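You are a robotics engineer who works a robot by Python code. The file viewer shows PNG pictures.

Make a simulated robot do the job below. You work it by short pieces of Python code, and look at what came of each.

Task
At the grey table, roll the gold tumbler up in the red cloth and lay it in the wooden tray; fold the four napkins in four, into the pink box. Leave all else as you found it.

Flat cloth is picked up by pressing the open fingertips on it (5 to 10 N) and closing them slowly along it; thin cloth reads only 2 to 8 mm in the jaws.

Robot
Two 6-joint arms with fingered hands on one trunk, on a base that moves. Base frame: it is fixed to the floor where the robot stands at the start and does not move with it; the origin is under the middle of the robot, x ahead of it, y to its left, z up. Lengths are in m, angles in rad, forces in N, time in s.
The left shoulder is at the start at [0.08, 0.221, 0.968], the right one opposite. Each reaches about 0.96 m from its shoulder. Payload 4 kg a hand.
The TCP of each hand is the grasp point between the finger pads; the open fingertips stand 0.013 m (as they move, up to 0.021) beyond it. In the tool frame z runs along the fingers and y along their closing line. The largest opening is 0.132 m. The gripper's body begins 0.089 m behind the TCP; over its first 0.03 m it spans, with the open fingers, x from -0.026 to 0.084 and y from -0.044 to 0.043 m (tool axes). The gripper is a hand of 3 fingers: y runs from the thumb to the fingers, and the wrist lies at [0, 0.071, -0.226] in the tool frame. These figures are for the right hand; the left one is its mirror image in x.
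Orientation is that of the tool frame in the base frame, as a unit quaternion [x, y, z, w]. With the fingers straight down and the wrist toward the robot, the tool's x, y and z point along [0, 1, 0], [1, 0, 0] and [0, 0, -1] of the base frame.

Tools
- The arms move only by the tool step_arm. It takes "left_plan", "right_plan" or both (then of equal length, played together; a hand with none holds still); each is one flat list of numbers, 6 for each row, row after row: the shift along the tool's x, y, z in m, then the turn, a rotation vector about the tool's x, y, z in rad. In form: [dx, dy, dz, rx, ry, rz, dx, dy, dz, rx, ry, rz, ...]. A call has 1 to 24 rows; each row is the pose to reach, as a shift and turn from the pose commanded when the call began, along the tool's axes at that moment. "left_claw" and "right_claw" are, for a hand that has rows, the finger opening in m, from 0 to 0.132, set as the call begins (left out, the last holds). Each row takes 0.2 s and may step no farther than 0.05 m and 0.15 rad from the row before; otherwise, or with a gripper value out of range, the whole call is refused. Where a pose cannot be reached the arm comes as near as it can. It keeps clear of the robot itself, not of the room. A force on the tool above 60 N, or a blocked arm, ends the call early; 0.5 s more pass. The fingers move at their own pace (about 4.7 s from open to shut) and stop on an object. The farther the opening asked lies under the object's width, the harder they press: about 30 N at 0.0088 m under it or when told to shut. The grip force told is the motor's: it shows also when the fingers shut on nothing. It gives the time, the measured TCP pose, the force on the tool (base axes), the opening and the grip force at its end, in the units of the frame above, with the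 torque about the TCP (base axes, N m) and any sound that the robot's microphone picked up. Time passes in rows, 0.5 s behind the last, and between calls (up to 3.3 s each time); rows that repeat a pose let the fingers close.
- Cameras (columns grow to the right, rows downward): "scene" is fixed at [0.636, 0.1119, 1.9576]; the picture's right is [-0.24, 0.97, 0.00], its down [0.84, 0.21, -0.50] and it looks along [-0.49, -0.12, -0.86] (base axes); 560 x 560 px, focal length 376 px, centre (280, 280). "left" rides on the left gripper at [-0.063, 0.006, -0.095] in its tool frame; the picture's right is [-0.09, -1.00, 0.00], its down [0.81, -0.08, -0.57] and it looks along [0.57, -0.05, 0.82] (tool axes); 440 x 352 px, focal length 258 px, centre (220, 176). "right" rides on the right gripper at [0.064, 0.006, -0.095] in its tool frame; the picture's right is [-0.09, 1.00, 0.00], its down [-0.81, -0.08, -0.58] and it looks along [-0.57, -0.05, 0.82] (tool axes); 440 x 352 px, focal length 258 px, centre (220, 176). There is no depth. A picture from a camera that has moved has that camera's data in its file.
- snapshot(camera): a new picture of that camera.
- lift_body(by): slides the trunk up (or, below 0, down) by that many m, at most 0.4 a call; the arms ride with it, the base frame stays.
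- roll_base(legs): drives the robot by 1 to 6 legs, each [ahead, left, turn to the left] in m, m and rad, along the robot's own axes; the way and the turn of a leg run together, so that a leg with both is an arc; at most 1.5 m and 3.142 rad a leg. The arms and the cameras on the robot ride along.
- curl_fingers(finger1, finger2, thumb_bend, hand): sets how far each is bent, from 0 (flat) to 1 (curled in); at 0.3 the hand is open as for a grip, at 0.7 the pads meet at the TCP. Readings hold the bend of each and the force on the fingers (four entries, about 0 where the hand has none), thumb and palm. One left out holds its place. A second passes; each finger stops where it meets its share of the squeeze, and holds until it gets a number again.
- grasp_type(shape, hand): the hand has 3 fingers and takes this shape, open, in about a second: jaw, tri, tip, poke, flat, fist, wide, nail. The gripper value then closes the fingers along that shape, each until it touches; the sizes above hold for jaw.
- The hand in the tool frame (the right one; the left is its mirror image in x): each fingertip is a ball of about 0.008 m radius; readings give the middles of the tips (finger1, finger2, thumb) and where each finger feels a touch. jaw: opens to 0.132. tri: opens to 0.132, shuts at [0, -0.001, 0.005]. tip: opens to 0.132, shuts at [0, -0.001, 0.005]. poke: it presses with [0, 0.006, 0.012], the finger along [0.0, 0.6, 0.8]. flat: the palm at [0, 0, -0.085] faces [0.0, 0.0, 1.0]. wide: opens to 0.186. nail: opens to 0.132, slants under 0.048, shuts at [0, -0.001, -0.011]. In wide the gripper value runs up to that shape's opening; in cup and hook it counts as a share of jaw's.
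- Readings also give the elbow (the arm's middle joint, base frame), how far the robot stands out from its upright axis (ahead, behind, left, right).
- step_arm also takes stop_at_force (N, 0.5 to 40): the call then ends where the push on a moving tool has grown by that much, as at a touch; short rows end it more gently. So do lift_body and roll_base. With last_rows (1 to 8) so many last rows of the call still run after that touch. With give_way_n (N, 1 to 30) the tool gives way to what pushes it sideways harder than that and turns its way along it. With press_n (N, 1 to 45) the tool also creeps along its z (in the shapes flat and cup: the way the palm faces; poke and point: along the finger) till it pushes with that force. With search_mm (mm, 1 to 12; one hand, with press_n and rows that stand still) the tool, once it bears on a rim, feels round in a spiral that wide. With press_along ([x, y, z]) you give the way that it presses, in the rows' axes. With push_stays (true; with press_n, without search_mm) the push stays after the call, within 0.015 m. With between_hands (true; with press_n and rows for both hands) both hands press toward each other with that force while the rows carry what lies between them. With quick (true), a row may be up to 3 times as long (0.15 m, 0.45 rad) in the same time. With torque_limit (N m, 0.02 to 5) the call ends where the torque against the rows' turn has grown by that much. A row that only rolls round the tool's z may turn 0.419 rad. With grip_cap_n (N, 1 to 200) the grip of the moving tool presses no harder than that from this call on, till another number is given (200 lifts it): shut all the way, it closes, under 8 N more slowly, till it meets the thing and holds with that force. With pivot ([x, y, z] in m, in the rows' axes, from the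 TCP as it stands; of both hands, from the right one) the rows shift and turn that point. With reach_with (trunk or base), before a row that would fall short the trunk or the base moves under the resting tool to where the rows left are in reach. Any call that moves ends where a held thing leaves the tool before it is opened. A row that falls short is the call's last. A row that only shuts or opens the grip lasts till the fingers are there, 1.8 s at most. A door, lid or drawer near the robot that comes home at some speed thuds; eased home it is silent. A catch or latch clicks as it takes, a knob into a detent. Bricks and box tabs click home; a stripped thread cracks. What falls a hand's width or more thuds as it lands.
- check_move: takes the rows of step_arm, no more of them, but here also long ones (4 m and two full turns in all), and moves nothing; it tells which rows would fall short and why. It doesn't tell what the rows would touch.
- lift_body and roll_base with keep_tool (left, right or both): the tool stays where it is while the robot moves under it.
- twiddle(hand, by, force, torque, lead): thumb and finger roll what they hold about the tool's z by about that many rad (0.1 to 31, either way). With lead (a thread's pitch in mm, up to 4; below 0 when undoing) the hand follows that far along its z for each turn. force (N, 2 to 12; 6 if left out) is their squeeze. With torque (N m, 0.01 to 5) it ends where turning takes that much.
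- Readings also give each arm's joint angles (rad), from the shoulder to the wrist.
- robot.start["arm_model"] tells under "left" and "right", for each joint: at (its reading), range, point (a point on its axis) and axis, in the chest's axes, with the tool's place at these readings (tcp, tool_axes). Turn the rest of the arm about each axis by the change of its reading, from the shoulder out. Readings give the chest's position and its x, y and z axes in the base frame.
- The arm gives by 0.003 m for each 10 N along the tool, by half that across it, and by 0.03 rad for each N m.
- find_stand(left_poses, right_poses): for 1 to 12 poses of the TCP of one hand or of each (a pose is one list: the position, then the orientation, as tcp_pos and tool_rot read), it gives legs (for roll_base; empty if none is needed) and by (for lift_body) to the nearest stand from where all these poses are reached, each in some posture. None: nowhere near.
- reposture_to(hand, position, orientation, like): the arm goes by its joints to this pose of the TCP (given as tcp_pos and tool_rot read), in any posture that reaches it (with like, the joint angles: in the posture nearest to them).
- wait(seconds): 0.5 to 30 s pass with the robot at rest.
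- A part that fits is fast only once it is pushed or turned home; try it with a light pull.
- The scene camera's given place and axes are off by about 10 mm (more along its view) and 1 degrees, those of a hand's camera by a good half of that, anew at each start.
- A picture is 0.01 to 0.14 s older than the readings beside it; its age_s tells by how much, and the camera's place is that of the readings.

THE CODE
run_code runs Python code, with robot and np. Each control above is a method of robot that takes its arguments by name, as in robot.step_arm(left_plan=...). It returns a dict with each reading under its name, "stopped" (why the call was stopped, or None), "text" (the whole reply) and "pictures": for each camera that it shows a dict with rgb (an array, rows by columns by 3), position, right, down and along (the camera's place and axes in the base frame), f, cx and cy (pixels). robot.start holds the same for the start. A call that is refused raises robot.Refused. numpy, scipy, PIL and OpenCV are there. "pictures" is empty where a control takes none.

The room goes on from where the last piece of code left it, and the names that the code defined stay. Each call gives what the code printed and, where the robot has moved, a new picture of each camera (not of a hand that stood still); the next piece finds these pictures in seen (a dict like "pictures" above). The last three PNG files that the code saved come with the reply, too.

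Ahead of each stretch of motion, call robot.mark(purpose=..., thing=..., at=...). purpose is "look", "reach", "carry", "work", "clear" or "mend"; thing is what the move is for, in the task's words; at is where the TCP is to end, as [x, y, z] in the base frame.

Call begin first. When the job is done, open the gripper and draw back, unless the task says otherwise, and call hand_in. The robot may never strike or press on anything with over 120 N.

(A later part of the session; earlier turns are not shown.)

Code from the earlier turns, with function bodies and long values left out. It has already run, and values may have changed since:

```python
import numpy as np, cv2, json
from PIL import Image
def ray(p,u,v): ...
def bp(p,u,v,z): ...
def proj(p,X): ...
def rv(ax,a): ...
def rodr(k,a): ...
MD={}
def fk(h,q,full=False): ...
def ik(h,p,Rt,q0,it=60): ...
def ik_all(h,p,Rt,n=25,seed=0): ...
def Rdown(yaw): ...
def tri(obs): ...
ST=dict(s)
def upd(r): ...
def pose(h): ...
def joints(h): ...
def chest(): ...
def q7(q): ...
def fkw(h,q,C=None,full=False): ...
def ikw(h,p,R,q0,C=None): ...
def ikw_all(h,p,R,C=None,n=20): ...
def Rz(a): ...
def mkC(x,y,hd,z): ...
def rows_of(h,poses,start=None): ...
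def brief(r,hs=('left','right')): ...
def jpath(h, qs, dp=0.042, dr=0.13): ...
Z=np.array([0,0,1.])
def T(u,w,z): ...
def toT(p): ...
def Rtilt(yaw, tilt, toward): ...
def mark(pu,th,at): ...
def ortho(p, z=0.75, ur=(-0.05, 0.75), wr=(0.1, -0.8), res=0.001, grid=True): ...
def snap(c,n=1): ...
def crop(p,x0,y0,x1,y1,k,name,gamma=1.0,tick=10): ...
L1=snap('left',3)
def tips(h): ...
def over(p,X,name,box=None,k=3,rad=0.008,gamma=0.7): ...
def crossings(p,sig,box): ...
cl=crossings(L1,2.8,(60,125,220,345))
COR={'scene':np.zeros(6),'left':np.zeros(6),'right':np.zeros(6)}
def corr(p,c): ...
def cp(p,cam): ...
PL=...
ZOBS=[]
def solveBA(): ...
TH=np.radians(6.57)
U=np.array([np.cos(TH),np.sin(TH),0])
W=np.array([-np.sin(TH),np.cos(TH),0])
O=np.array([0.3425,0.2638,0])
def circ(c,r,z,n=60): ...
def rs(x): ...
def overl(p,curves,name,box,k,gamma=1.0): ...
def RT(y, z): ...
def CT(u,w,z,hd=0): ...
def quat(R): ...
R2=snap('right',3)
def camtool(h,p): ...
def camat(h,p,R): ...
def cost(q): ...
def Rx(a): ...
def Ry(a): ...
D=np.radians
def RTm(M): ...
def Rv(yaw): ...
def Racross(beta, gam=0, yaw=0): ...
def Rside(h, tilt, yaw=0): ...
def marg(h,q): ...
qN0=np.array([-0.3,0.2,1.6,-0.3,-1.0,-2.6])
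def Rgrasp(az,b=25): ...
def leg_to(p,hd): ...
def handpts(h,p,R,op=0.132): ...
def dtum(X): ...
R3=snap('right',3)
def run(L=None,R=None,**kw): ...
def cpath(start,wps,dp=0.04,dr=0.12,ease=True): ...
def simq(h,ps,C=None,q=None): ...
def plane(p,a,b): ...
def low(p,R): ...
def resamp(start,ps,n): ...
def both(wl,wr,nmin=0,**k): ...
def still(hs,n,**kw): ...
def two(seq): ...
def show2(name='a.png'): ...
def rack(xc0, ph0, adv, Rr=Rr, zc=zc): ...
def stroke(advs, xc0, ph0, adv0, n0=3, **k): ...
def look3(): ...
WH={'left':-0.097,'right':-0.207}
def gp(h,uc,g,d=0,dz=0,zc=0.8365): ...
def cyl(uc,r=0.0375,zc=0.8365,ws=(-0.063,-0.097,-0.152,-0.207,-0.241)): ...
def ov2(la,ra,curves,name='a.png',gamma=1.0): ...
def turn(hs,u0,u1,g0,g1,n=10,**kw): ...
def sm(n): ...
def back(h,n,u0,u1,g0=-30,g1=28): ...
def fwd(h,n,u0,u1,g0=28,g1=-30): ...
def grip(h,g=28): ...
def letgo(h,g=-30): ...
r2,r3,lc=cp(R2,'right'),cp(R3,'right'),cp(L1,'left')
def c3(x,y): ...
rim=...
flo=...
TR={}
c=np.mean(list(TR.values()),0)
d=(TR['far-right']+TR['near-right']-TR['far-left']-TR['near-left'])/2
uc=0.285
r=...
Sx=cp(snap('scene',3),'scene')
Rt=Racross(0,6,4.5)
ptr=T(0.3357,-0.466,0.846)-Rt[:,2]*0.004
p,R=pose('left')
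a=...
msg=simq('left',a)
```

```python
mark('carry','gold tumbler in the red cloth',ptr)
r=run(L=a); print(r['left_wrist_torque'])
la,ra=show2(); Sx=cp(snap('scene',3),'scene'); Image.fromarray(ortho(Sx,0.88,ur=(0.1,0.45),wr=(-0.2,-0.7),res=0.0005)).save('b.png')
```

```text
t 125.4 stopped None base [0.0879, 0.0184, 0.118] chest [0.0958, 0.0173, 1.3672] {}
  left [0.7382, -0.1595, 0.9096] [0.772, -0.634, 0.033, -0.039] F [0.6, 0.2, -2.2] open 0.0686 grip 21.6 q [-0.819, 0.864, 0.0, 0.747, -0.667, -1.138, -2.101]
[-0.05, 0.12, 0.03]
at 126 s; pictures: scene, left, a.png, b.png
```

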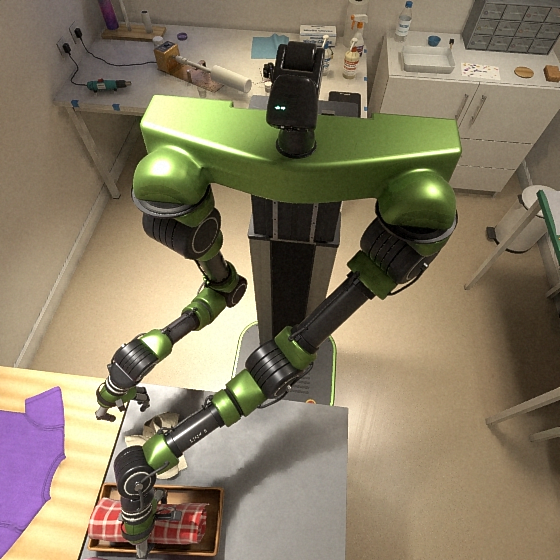

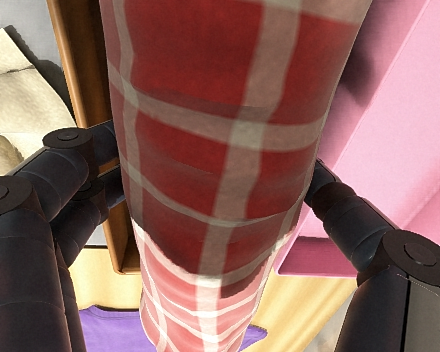

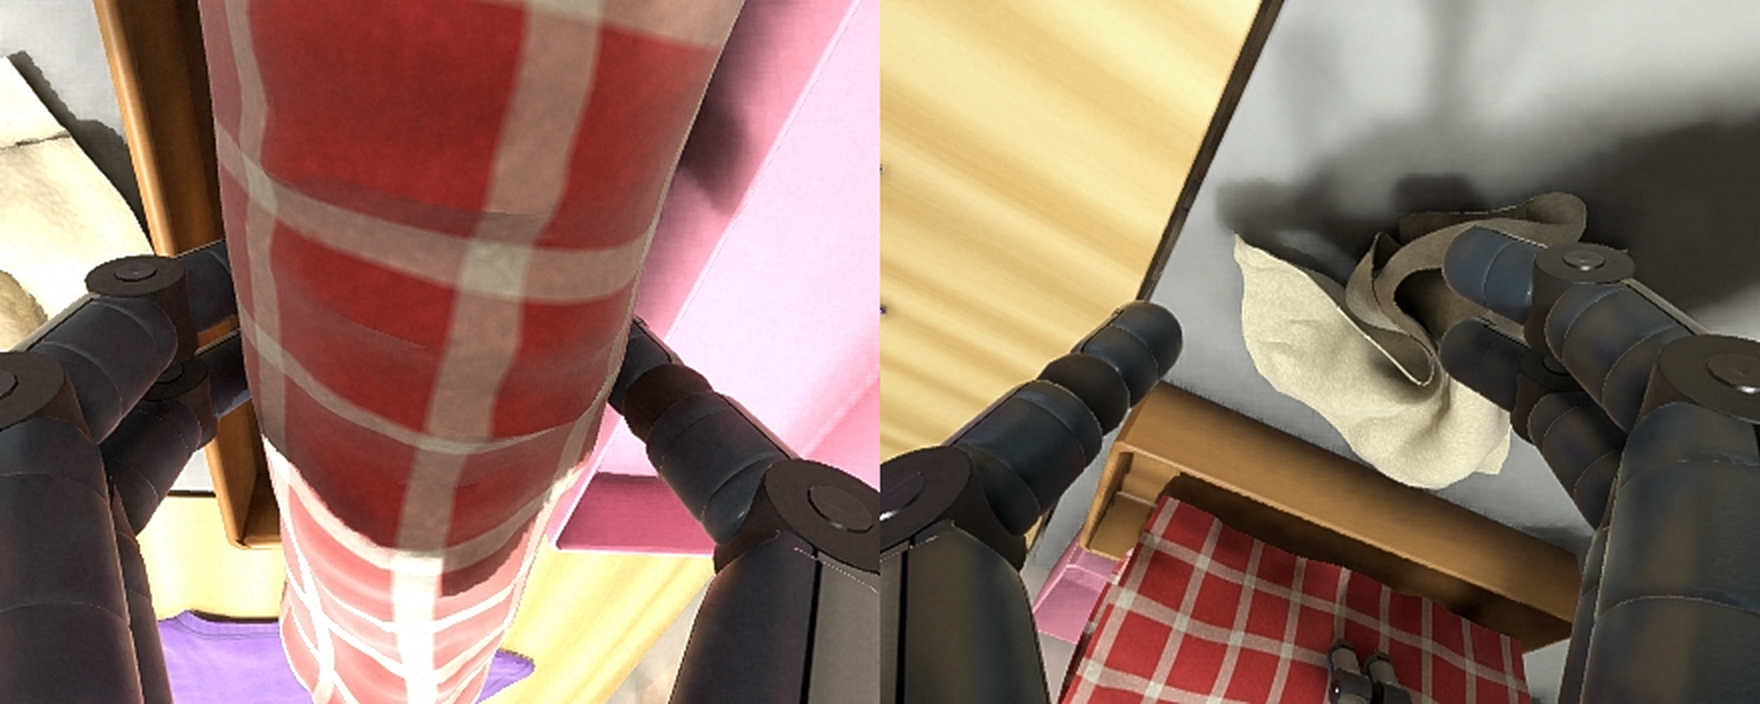

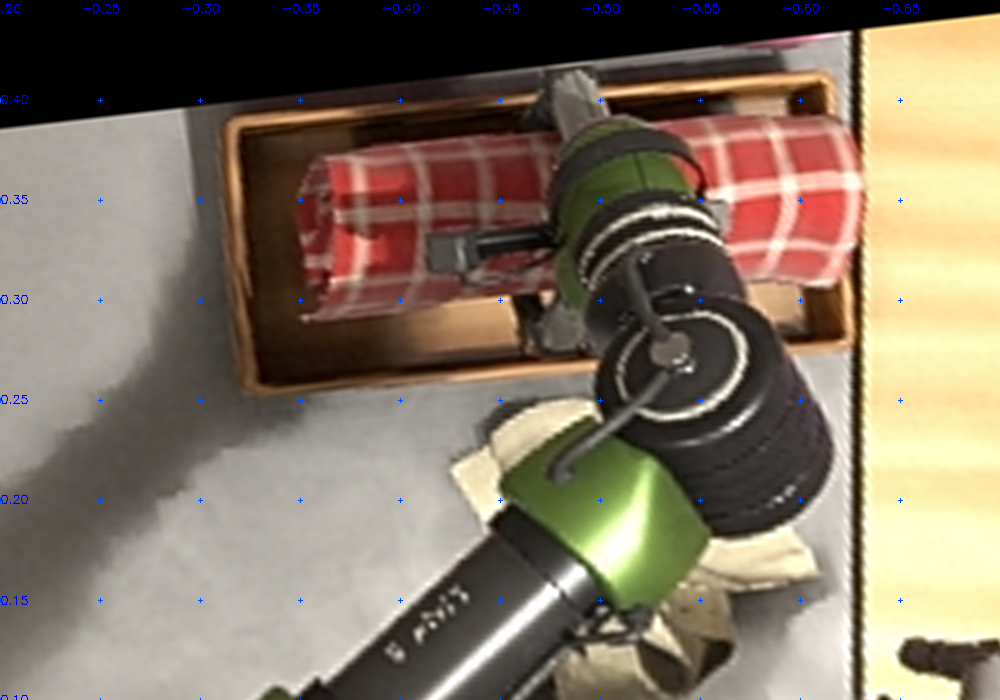

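```python
Ut=Rz(D(4.5))@U
a=cpath(pose('left'),[(ptr+Ut*0.028+Z*0.04,Rt),(ptr+Ut*0.02+Z*0.026,Rt),(ptr+Ut*0.007+Z*0.013,Rt),(ptr+Ut*0.002+Z*0.008,Rt)],dp=0.009)
print(simq('left',a))
mark('carry','gold tumbler in the red cloth',ptr)
r=run(L=a)
if not r['stopped']:
    r=run(L=[(ptr+Z*z,Rt) for z in (0.005,0.002,-0.001,-0.004,-0.007,-0.01)],stop_at_force=4)
print(toT(tips('left')))
la,ra=show2(); Sx=cp(snap('scene',3),'scene'); Image.fromarray(ortho(Sx,0.846,ur=(0.1,0.45),wr=(-0.2,-0.7),res=0.0005)).save('b.png')
```

```text
n 9 err 0.0000 margin 0.44 maxdq 0.08 qend [-0.83  0.89  0.54 -0.73 -1.   -1.96]
t 128.8 stopped None base [0.0879, 0.0184, 0.118] chest [0.0958, 0.0172, 1.3672] {}
  left [0.7307, -0.1597, 0.8582] [0.771, -0.635, 0.033, -0.039] F [1.0, -0.2, -2.8] open 0.0686 grip 21.9 q [-0.827, 0.876, 0.0, 0.572, -0.726, -1.018, -1.976]
t 130.9 stopped stopped in row 6 (left hand): the force on the tool changed by as much as was asked; the commanded pose now lies on the row's line, as far along as the tool got base [0.0879, 0.0184, 0.118] chest [0.0958, 0.0171, 1.3672] {}
  left [0.73, -0.1613, 0.8436] [0.772, -0.634, 0.034, -0.041] F [0.5, -0.2, -0.7] open 0.0686 grip 22.2 q [-0.831, 0.915, 0.0, 0.452, -0.771, -0.958, -1.902]
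[[ 0.293  -0.4584  0.8345]
 [ 0.2948 -0.4825  0.8342]
 [ 0.3786 -0.4632  0.8443]]
at 131 s; pictures: scene, left, a.png, b.png
```

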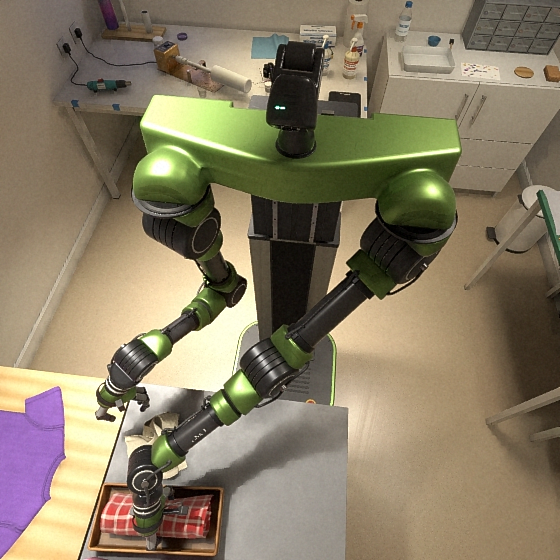

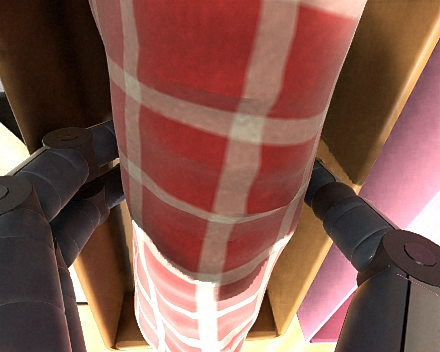

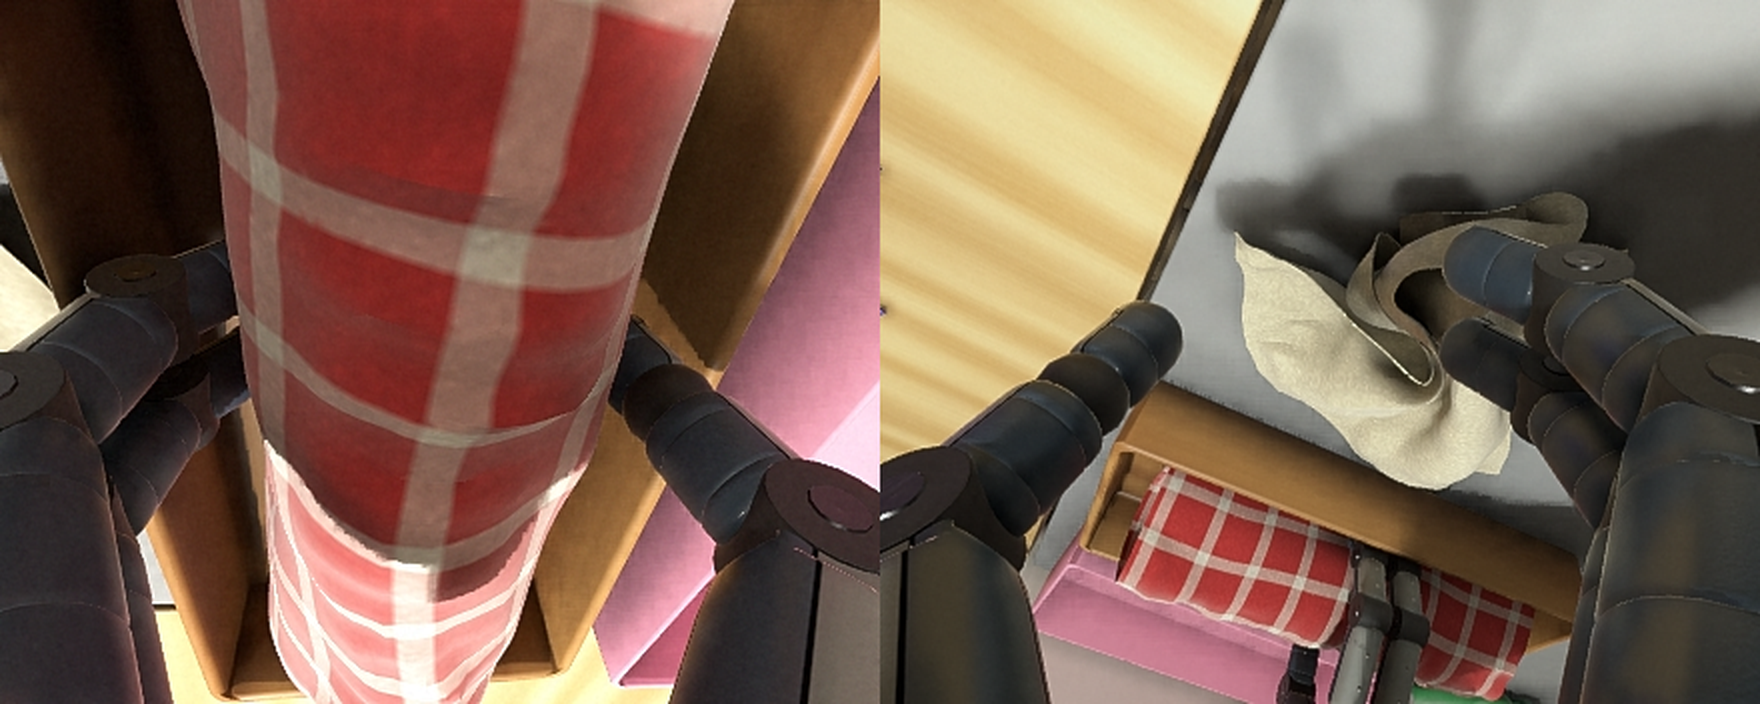

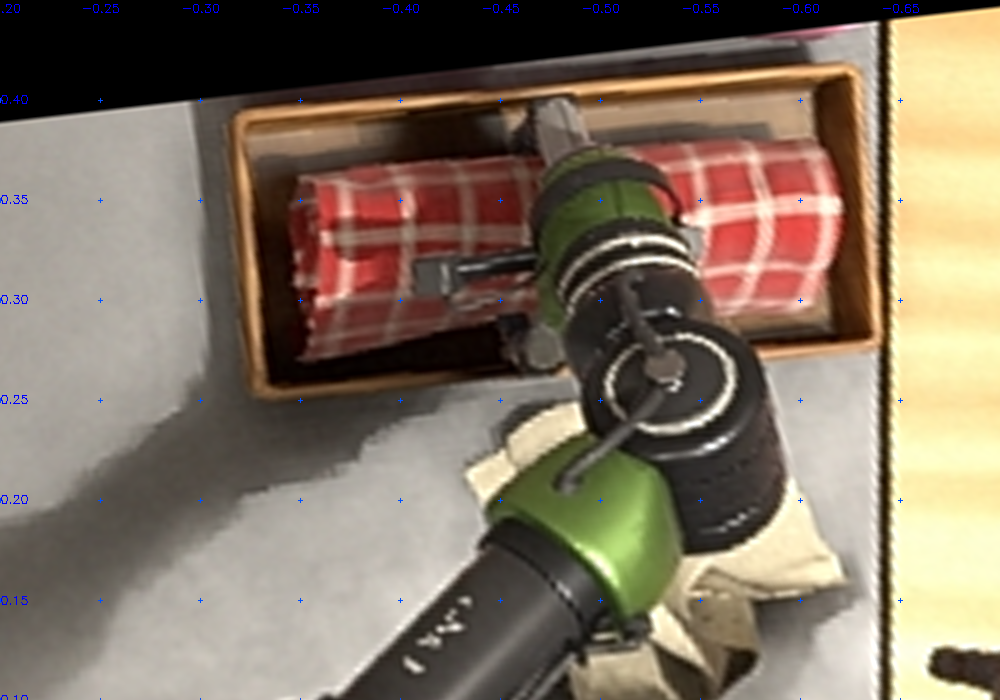

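```python
p,R=pose('left')
def RB(M=np.eye(3)): return Rz(ST['robot x, y, heading'][2])@M
def PB(x,y,z):
    bx,by,h=ST['robot x, y, heading']; return np.array([bx,by,0])+Rz(h)@np.array([x,y,z])
pLt=PB(0.40,0.10,1.0); RLt=RB(Ry(-D(12))@Rv(186))
mark('clear','gold tumbler in the red cloth',pLt)
r=run(L=[(p,R)]*2,left_claw=0.083)
a=[(p+Z*z,R) for z in (0.002,0.007,0.015,0.027,0.043)]
a+=cpath(a[-1],[(p+Z*0.085-U*0.01+W*0.02,R),(T(0.24,-0.28,0.99),Racross(0,10,5)),(pLt,RLt)],dp=0.045)
print(simq('left',a))
r=run(L=a,left_claw=0.1)
Sx=cp(snap('scene',4),'scene'); Image.fromarray(ortho(Sx,0.846,ur=(0.1,0.45),wr=(-0.2,-0.7),res=0.0005)).save('b.png')
la,ra=show2()
```

```text
t 132.2 stopped None base [0.0879, 0.0184, 0.118] chest [0.0955, 0.0172, 1.3672] {}
  left [0.7295, -0.1614, 0.8432] [0.771, -0.634, 0.034, -0.042] F [0.9, 0.0, 0.1] open 0.0851 grip 0.1 q [-0.833, 0.918, 0.0, 0.443, -0.775, -0.958, -1.899]
n 16 err 0.0000 margin 0.02 maxdq 0.28 qend [-0.56 -0.19  2.54 -0.5  -1.56 -2.67]
t 136.8 stopped None base [0.0879, 0.0184, 0.118] chest [0.0941, 0.0187, 1.3672] {}
  left [0.4728, 0.1652, 1.0009] [0.777, -0.621, 0.071, -0.073] F [1.4, -0.3, -0.1] open 0.0994 grip 0.1 q [-0.567, -0.187, 0.0, 2.546, -0.499, -1.574, -2.672]
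at 137 s; pictures: scene, left, b.png, a.png
```

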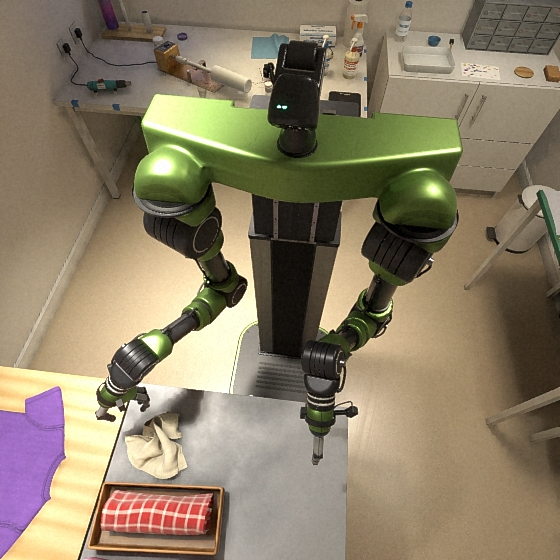

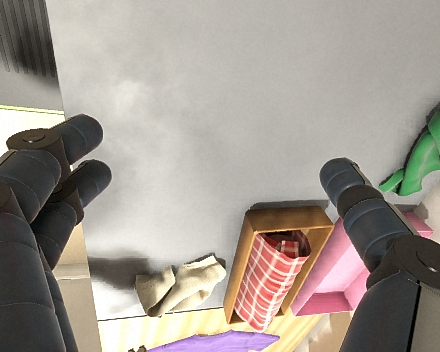

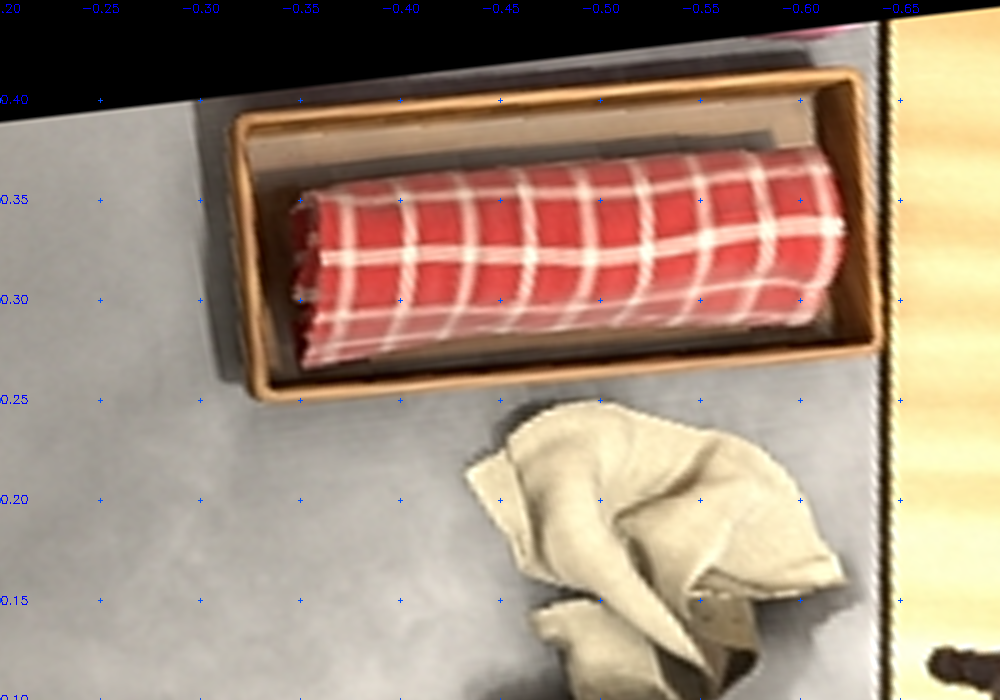

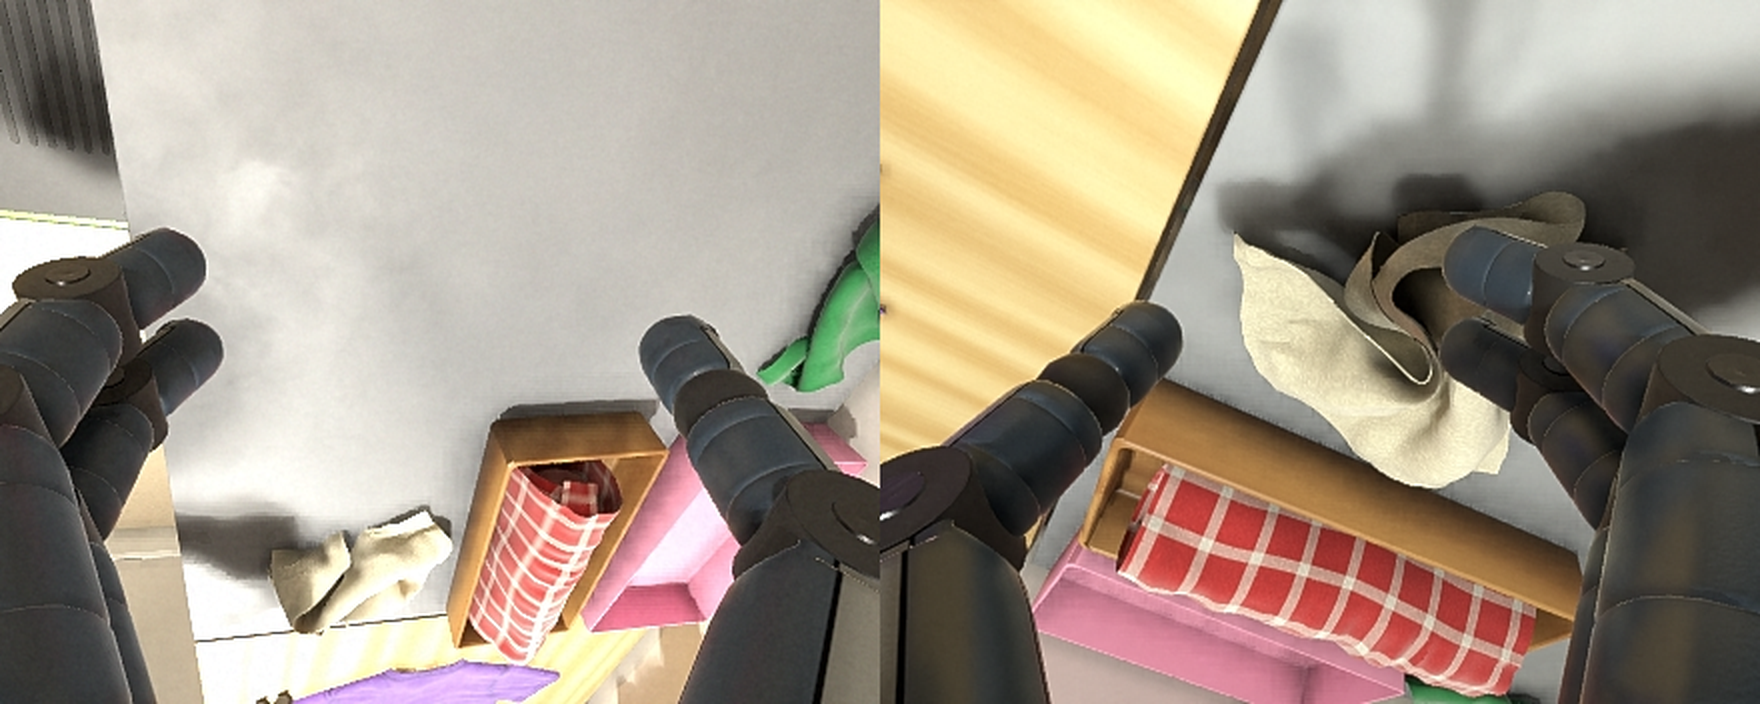

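```python
pRt=PB(0.49,-0.17,1.09); RRt=RB(Ry(-D(22))@Rv(172))
q,e=ikw('right',pRt,RRt,qN0); print(q,e)
b,_=jpath('right',[joints('right'),q],dp=0.045); print(simq('right',b))
goal=T(-0.75,0.505,0)
mark('reach','four napkins',T(-0.75,0.92,1.0))
r=run(R=b,right_claw=0.1)
def legs_to(wps):
    x,y,h0=ST['robot x, y, heading']; out=[]
    for p,hd in wps:
        th=(hd-h0+np.pi)%(2*np.pi)-np.pi; d=Rz(-h0-th/2)@(np.array([p[0]-x,p[1]-y,0])); k=1/np.sinc(th/2/np.pi)
        out.append([float(d[0]*k),float(d[1]*k),float(th)]); x,y,h0=p[0],p[1],hd
    return out
lg=legs_to([(T(-0.55,0.05,0),TH+D(45)),(goal,TH+D(90))]); print(lg)
r=upd(robot.roll_base(legs=lg)); brief(r); print(toT(chest()[0]))
la,ra=show2()
```

```text
[-0.2396  0.0621  2.5552 -0.2962 -1.5644 -2.9169] 3.0954945753550477e-07
n 8 err 0.0000 margin 0.02 maxdq 0.09 qend [-0.24  0.06  2.55 -0.3  -1.56 -2.91]
t 139.0 stopped None base [0.0879, 0.0184, 0.118] chest [0.0945, 0.0192, 1.3672] {}
  right [0.5958, -0.0919, 1.0892] [-0.686, 0.702, -0.116, 0.151] F [-0.7, 0.4, -0.2] open 0.0997 grip 0.0 q [-0.241, 0.061, 0.0, 2.559, -0.297, -1.566, -2.916]
[[-0.15046420533764654, 0.3567178672401104, 0.7820662952534758], [0.3528272329409317, 0.36828997196662355, 0.7853981633974483]]
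t 144.6 stopped None base [-0.4647, 0.6622, 1.723] chest [-0.4625, 0.6674, 1.3672] {}
  left [-0.6198, 1.041, 1.0006] [0.987, 0.124, -0.002, -0.102] F [-0.4, 0.7, 0.0] open 0.0994 grip 0.0 q [-0.569, -0.187, 0.0, 2.548, -0.501, -1.574, -2.67]
  right [-0.3664, 1.172, 1.089] [0.982, 0.004, -0.027, -0.188] F [-0.3, -0.6, -0.3] open 0.0997 grip 0.1 q [-0.239, 0.061, 0.0, 2.559, -0.295, -1.564, -2.916]
[-0.7535  0.4931  1.3672]
at 145 s; pictures: scene, right, left, a.png
```

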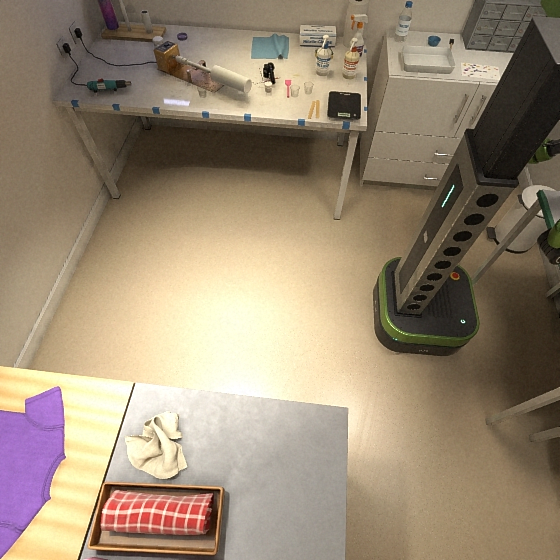

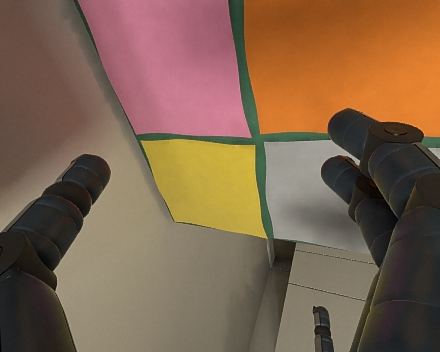

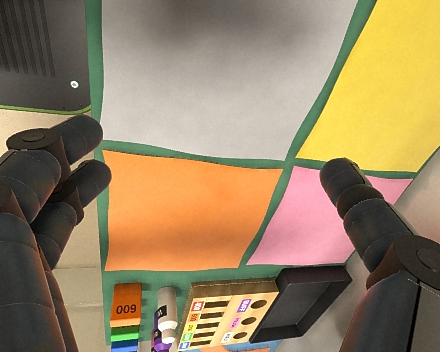

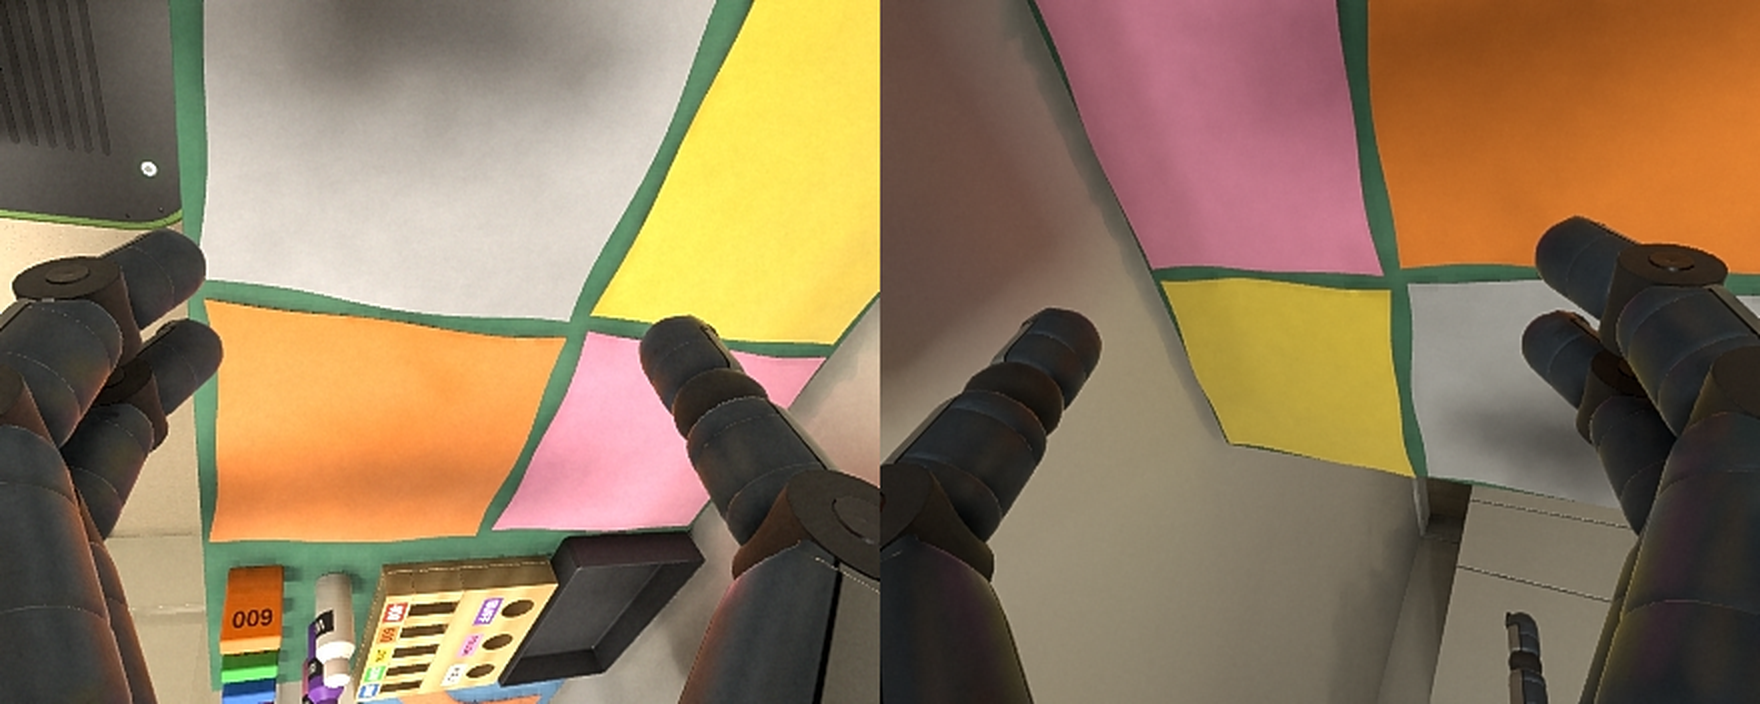

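```python
FR={'grey':(O.copy(),TH)}
FR['green']=(T(-1.0,0.79,0),TH+np.pi/2)
def frame(n):
    global O,TH,U,W
    O,TH=FR[n]; U=np.array([np.cos(TH),np.sin(TH),0]); W=np.array([-np.sin(TH),np.cos(TH),0])
frame('green')
L6,R6=snap('left',3),snap('right',3); la,ra=cp(L6,'left'),cp(R6,'right')
for a,b in [((285,159.5),(1409/2-440,284/2)),((296,158.5),(1391/2-440,290/2)),((283.5,169),(1407/2-440,267/2)),((294.5,166),(1382/2-440,274/2)),((413,179),(1155/2-440,268/2))]:
    X,e=tri([(la,*a),(ra,*b)]); print(toT(X),e)
Image.fromarray(ortho(la,0.801,ur=(-0.05,0.58),wr=(0.05,-0.65),res=0.0007)).save('a.png')
Image.fromarray(ortho(ra,0.801,ur=(-0.05,0.58),wr=(0.05,-0.65),res=0.0007)).save('b.png')
print(toT(chest()[0]))
```

```text
[ 0.2606 -0.2413  0.8056] [[-2.2, -0.2], [-1.7, 0.8]]
[ 0.276  -0.2365  0.8078] [[-2.0, -0.2], [-1.5, 0.8]]
[ 0.2619 -0.2571  0.807 ] [[-3.4, -0.3], [-2.7, 1.4]]
[ 0.282  -0.2511  0.8054] [[-1.5, -0.2], [-1.2, 0.6]]
[ 0.528  -0.2568  0.8053] [[-2.3, -0.5], [-1.3, 1.1]]
[-0.2969 -0.2465  1.3672]
at 145 s; pictures: a.png, b.png
```

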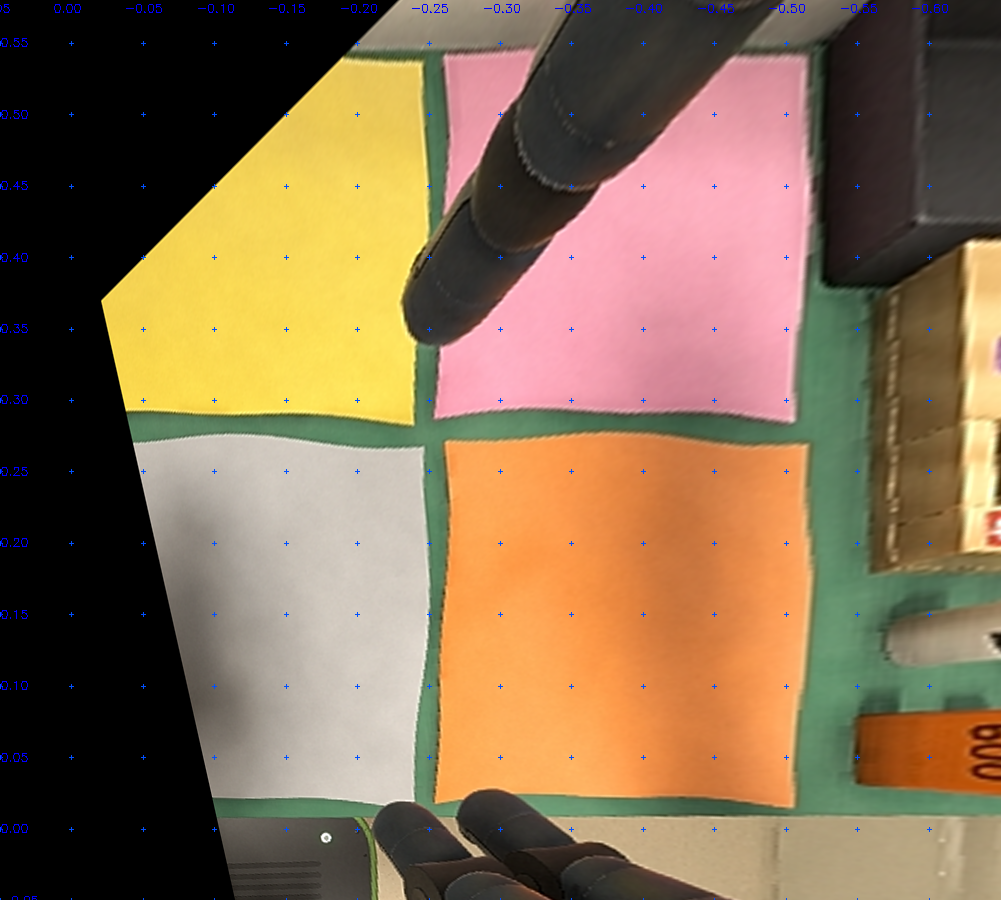

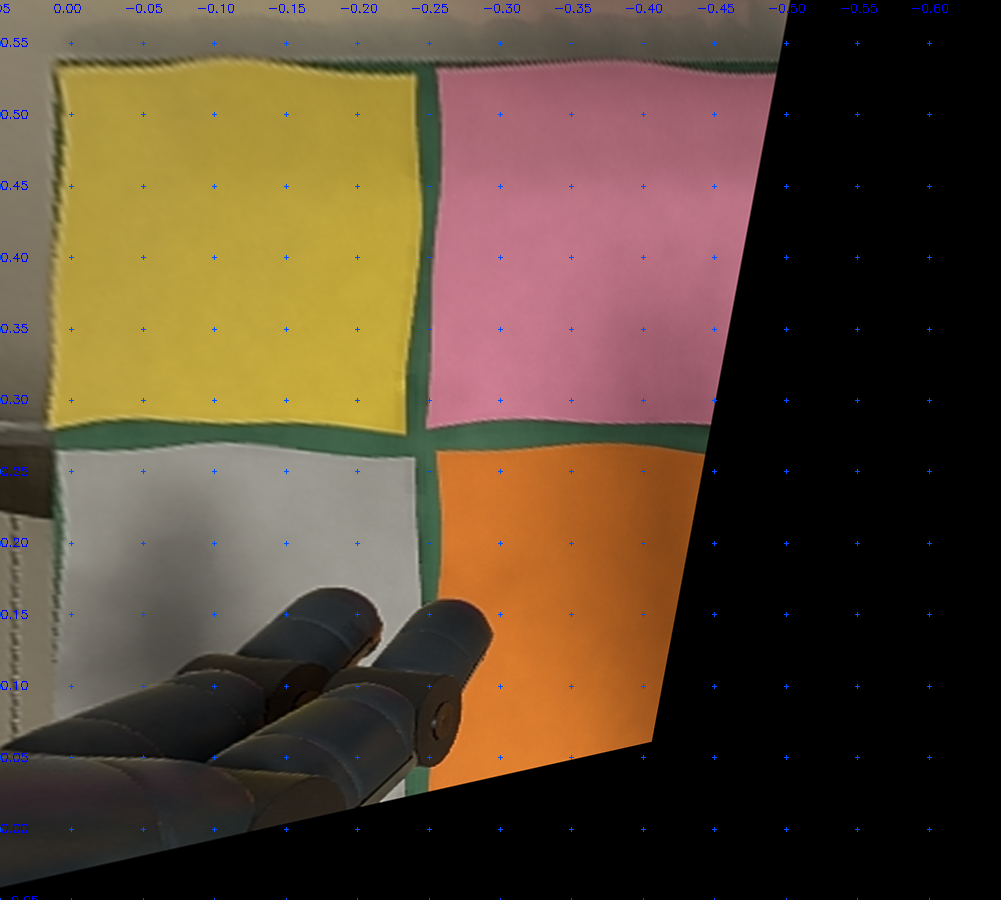

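```python
def refine(p,uv,win=4):
    g=cv2.cvtColor(p['rgb'],cv2.COLOR_RGB2GRAY).astype(np.float32); g=p['rgb'][...,0].astype(np.float32)
    c=cv2.cornerSubPix(g,np.array([[[uv[0]-0.5,uv[1]-0.5]]],np.float32),(win,win),(-1,-1),(3,30,0.01))[0,0]+0.5
    return tuple(c) if np.linalg.norm(c-uv)<2.5 else uv
gp_=[((285,159.5),(264.5,142)),((296,158.5),(255.5,145)),((283.5,169),(260.5,133.5)),((294.5,166),(251,137)),((413,179),(137.5,134))]
G=[[('left',L6,*refine(L6,a)),('right',R6,*refine(R6,b))] for a,b in gp_]; print([[np.round(o[2:],1).tolist() for o in g] for g in G])
frame('grey')
extra=[]
for P_,box in((R2,(60,150,115,290)),(R3,(70,185,150,345))):
    c=crossings(P_,1.9,box); Tc=np.array([bp(cp(P_,'right'),u,v,0.801) for u,v in c]); Tl_=np.array([bp(cp(L1,'left'),u,v,0.801) for u,v in cl])
    for i,t in enumerate(Tc):
        d=np.linalg.norm(Tl_-t,axis=1); j=d.argmin()
        if d[j]<0.011: extra.append([('right',P_,*c[i]),('left',L1,*cl[j])])
print(len(extra))
PL0=list(PL); PL=PL0[::2]+PL0[-4:]+extra+G*4
ZOBS[:]=[(0.799,0.0007)]
oldCOR={k:v.copy() for k,v in COR.items()}
solveBA(); frame('green')
la,ra=cp(L6,'left'),cp(R6,'right')
for g in G: print([toT(bp(cp(p,c),u,v,0.801))[:2].round(4).tolist() for c,p,u,v in g])
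print(proj(ra,tips('left')))
over(ra,tips('left'),'c.png',(290,290,360,352),10)
a=ortho(la,0.801,ur=(-0.05,0.58),wr=(0.05,-0.65),res=0.0007).astype(float); b=ortho(ra,0.801,ur=(-0.05,0.58),wr=(0.05,-0.65),res=0.0007).astype(float)
Image.fromarray((0.5*a+0.5*b).astype(np.uint8)).save('a.png')
```

```text
[[[284.29998779296875, 161.0], [263.79998779296875, 141.8000030517578]], [[295.1000061035156, 157.8000030517578], [255.1999969482422, 145.10000610351562]], [[283.20001220703125, 169.0], [260.29998779296875, 134.10000610351562]], [[294.1000061035156, 165.60000610351562], [251.89999389648438, 137.89999389648438]], [[413.5, 178.89999389648438], [135.6999969482422, 134.8000030517578]]]
57
{'scene': array([ 0.0194,  0.014 ,  0.0023, -0.0018, -0.0004, -0.0136]), 'left': array([-0.0139, -0.0033, -0.0021,  0.0027, -0.0037, -0.0006]), 'right': array([-0.0038, -0.0031,  0.0006,  0.0019,  0.0019,  0.0006])} 0.8015102870314403 0.4639724149969511 [0.0032 0.0021 0.0016 0.0024 0.0027 0.0023 0.0041 0.0028 0.0023 0.0014 0.0017 0.0012 0.0026 0.0027 0.0022 0.0013 0.0014 0.0011 0.0014]
[[0.2635, -0.2442], [0.2607, -0.2405]]
[[0.2786, -0.237], [0.2766, -0.2337]]
[[0.2677, -0.2585], [0.2651, -0.2551]]
[[0.2832, -0.2508], [0.2807, -0.2478]]
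[[0.5347, -0.2564], [0.5343, -0.2533]]
[[437.9168 321.1919]
 [440.5663 309.9178]
 [320.4945 314.6376]]
at 145 s; pictures: c.png, a.png
```

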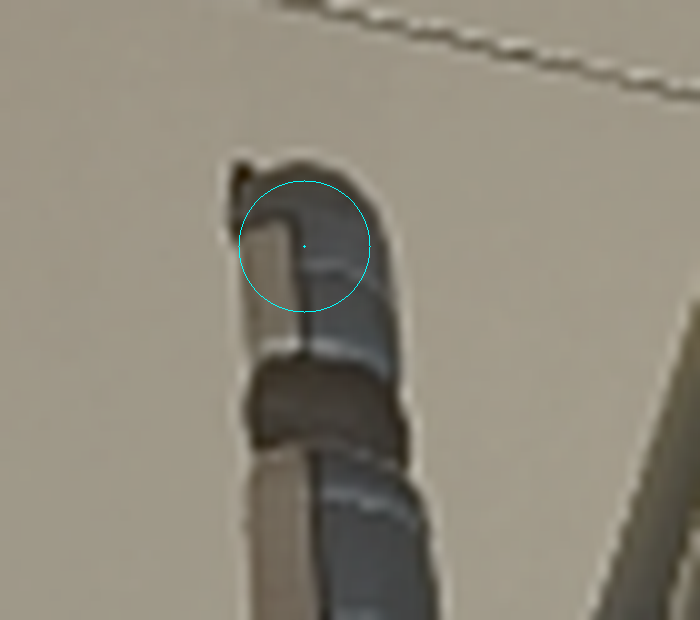

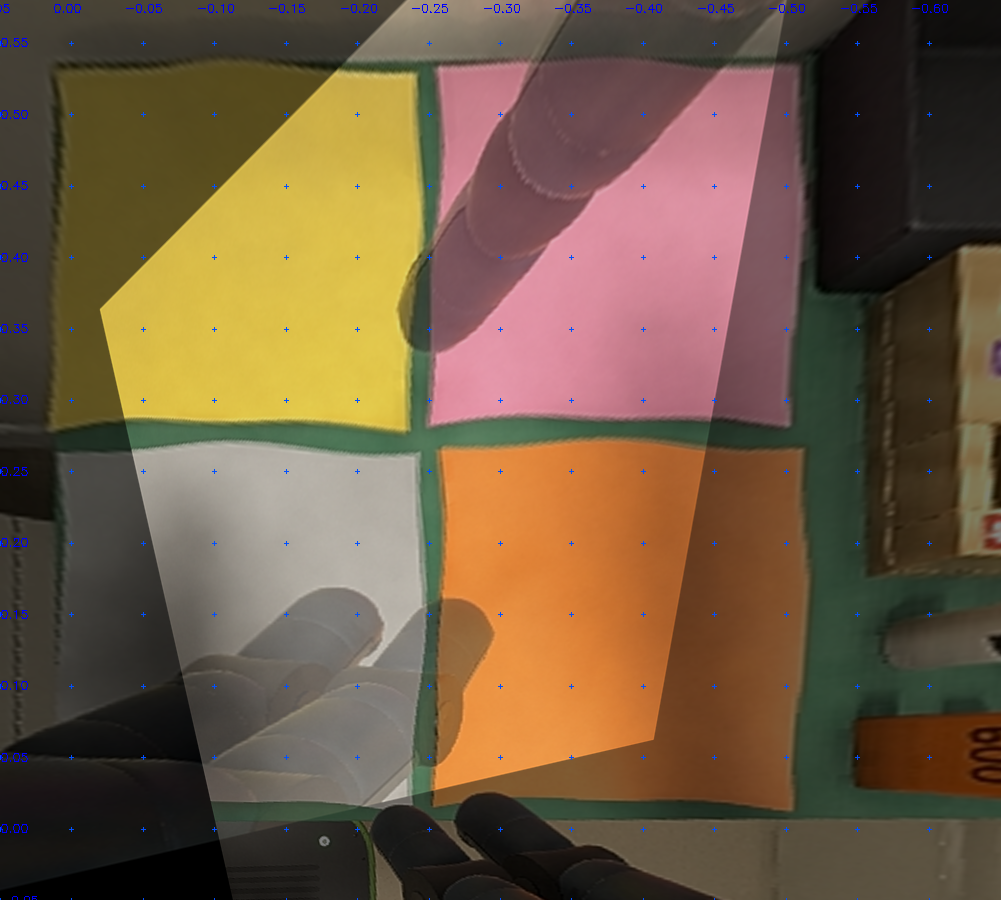

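```python
NAP={'white':(0.1425,-0.117),'orange':(0.144,-0.383),'yellow':(0.408,-0.116),'pink':(0.411,-0.380)}
ZP=0.8147
def foldway(uc,uf):
    return [(uc,ZP,0),(uc-0.004,ZP+0.05,0),(uc-0.03,0.925,0)]+([(0.08,0.93,0)] if uc>0.25 else [])+[(0.0,0.925,0),(-0.03,0.895,-3),(-0.01,0.875,-8),(uf-0.06,0.852,-18),(uf,0.83,-24)]
def CG(u,w,z,hd=0): return (T(u,w,z),Rz(TH+hd))
for nm,C,yl,yr in [('white',chest(),12,0),('orange',chest(),0,-14),('white',CG(-0.297,-0.247,1.42,0.04),12,0),('yellow',CG(-0.29,-0.116,1.367),0,0)]:
    uc,wc=NAP[nm]; print(nm,toT(C[0]))
    for h,w,y in(('left',wc+0.075,yl),('right',wc-0.075,yr)):
        q=qN0; out=[]
        for u,z,g in foldway(uc,0.135):
            q,e=ikw(h,T(u,w,z),Racross(0,g,y),q,C); out.append('%.2f/%d%s'%(marg(h,q),np.argmin(np.minimum(q-MD[h]['lo'],MD[h]['hi']-q)),'!' if e>1e-3 else ''))
        print('  ',h,out)
```

```text
white [-0.2969 -0.2465  1.3672]
   left ['0.20/5', '0.17/5', '0.13/5', '0.00/2!', '0.01/2', '0.11/2', '0.11/5', '0.09/5']
   right ['0.63/5', '0.57/5', '0.39/4', '0.25/4', '0.26/4', '0.30/4', '0.34/4', '0.40/4']
orange [-0.2969 -0.2465  1.3672]
   left ['0.63/5', '0.57/5', '0.40/4', '0.26/4', '0.27/4', '0.31/4', '0.35/4', '0.42/4']
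   right ['0.21/5', '0.18/5', '0.14/5', '0.00/2!', '0.00/2!', '0.09/2', '0.11/5', '0.09/5']
white [-0.297 -0.247  1.42 ]
   left ['0.24/5', '0.20/5', '0.17/5', '0.11/2', '0.16/2', '0.23/5', '0.12/5', '0.10/5']
   right ['0.71/5', '0.64/5', '0.52/4', '0.39/4', '0.40/4', '0.44/4', '0.49/4', '0.49/5']
yellow [-0.29  -0.116  1.367]
   left ['0.18/5', '0.15/5', '0.12/5', '0.19/2', '0.06/2', '0.10/2', '0.19/2', '0.29/5', '0.21/5']
   right ['0.19/5', '0.15/5', '0.12/5', '0.19/2', '0.06/2', '0.10/2', '0.19/2', '0.29/5', '0.21/5']
at 145 s; pictures: none, as the robot has not moved
```

```python
YW={'white':(12,0),'orange':(0,-14),'yellow':(0,0),'pink':(0,0)}; HW=0.075
def reach2(nm,via=None,nmin=11,dz=0.006):
    uc,wc=NAP[nm]; wp={}
    for h,w,y in(('left',wc+HW,YW[nm][0]),('right',wc-HW,YW[nm][1])):
        R=Racross(0,0,y); wp[h]=(via[h] if via else [])+[(T(uc,w,ZP+0.05),R),(T(uc,w,ZP+dz),R)]
    a,b=both(wp['left'],wp['right'],nmin=nmin,dp=0.035); print(simq('left',a),simq('right',b))
    print('gap',min(np.linalg.norm(x[0]-y[0]) for x,y in zip(a,b)))
    mark('reach',nm+' napkin',T(uc,wc,ZP))
    return run(L=a,R=b,left_claw=0.044,right_claw=0.044)
r=reach2('white')
print(r['left_fingertips'],r['right_fingertips'])
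la,ra=show2()
def ortho2(la,ra,ur,wr,name='b.png',z=0.8025,res=0.0005):
    Image.fromarray(np.hstack([ortho(la,z,ur,wr,res),ortho(ra,z,ur,wr,res)])).save(name)
ortho2(la,ra,(-0.02,0.32),(0.06,-0.3))
```

```text
n 12 err 0.0000 margin 0.05 maxdq 0.09 qend [-0.14 -0.2   2.04 -0.22 -1.17 -2.81] n 12 err 0.0000 margin 0.04 maxdq 0.10 qend [-0.74  0.04  1.79 -0.48 -1.32 -2.38]
gap 0.14999999999999997
t 147.9 stopped None base [-0.4648, 0.6622, 1.723] chest [-0.4624, 0.6671, 1.3672] {}
  left [-0.7163, 1.0796, 0.8209] [0.987, 0.163, 0.0, 0.002] F [-0.1, 0.7, 0.1] open 0.0442 grip 0.2 q [-0.14, -0.208, 0.0, 2.051, -0.223, -1.18, -2.803]
  right [-0.5669, 1.0974, 0.8208] [0.998, 0.058, -0.001, 0.0] F [0.4, 0.0, 0.4] open 0.0445 grip 0.0 q [-0.738, 0.04, 0.0, 1.796, -0.478, -1.319, -2.377]
[[-0.0121, 0.0294, 0.0048], [0.0116, 0.0304, 0.005], [0.0005, -0.0308, 0.0036]] [[0.0109, 0.0297, 0.0045], [-0.0125, 0.0294, 0.0048], [-0.0001, -0.0321, 0.0047]]
at 148 s; pictures: scene, right, left, a.png, b.png
```

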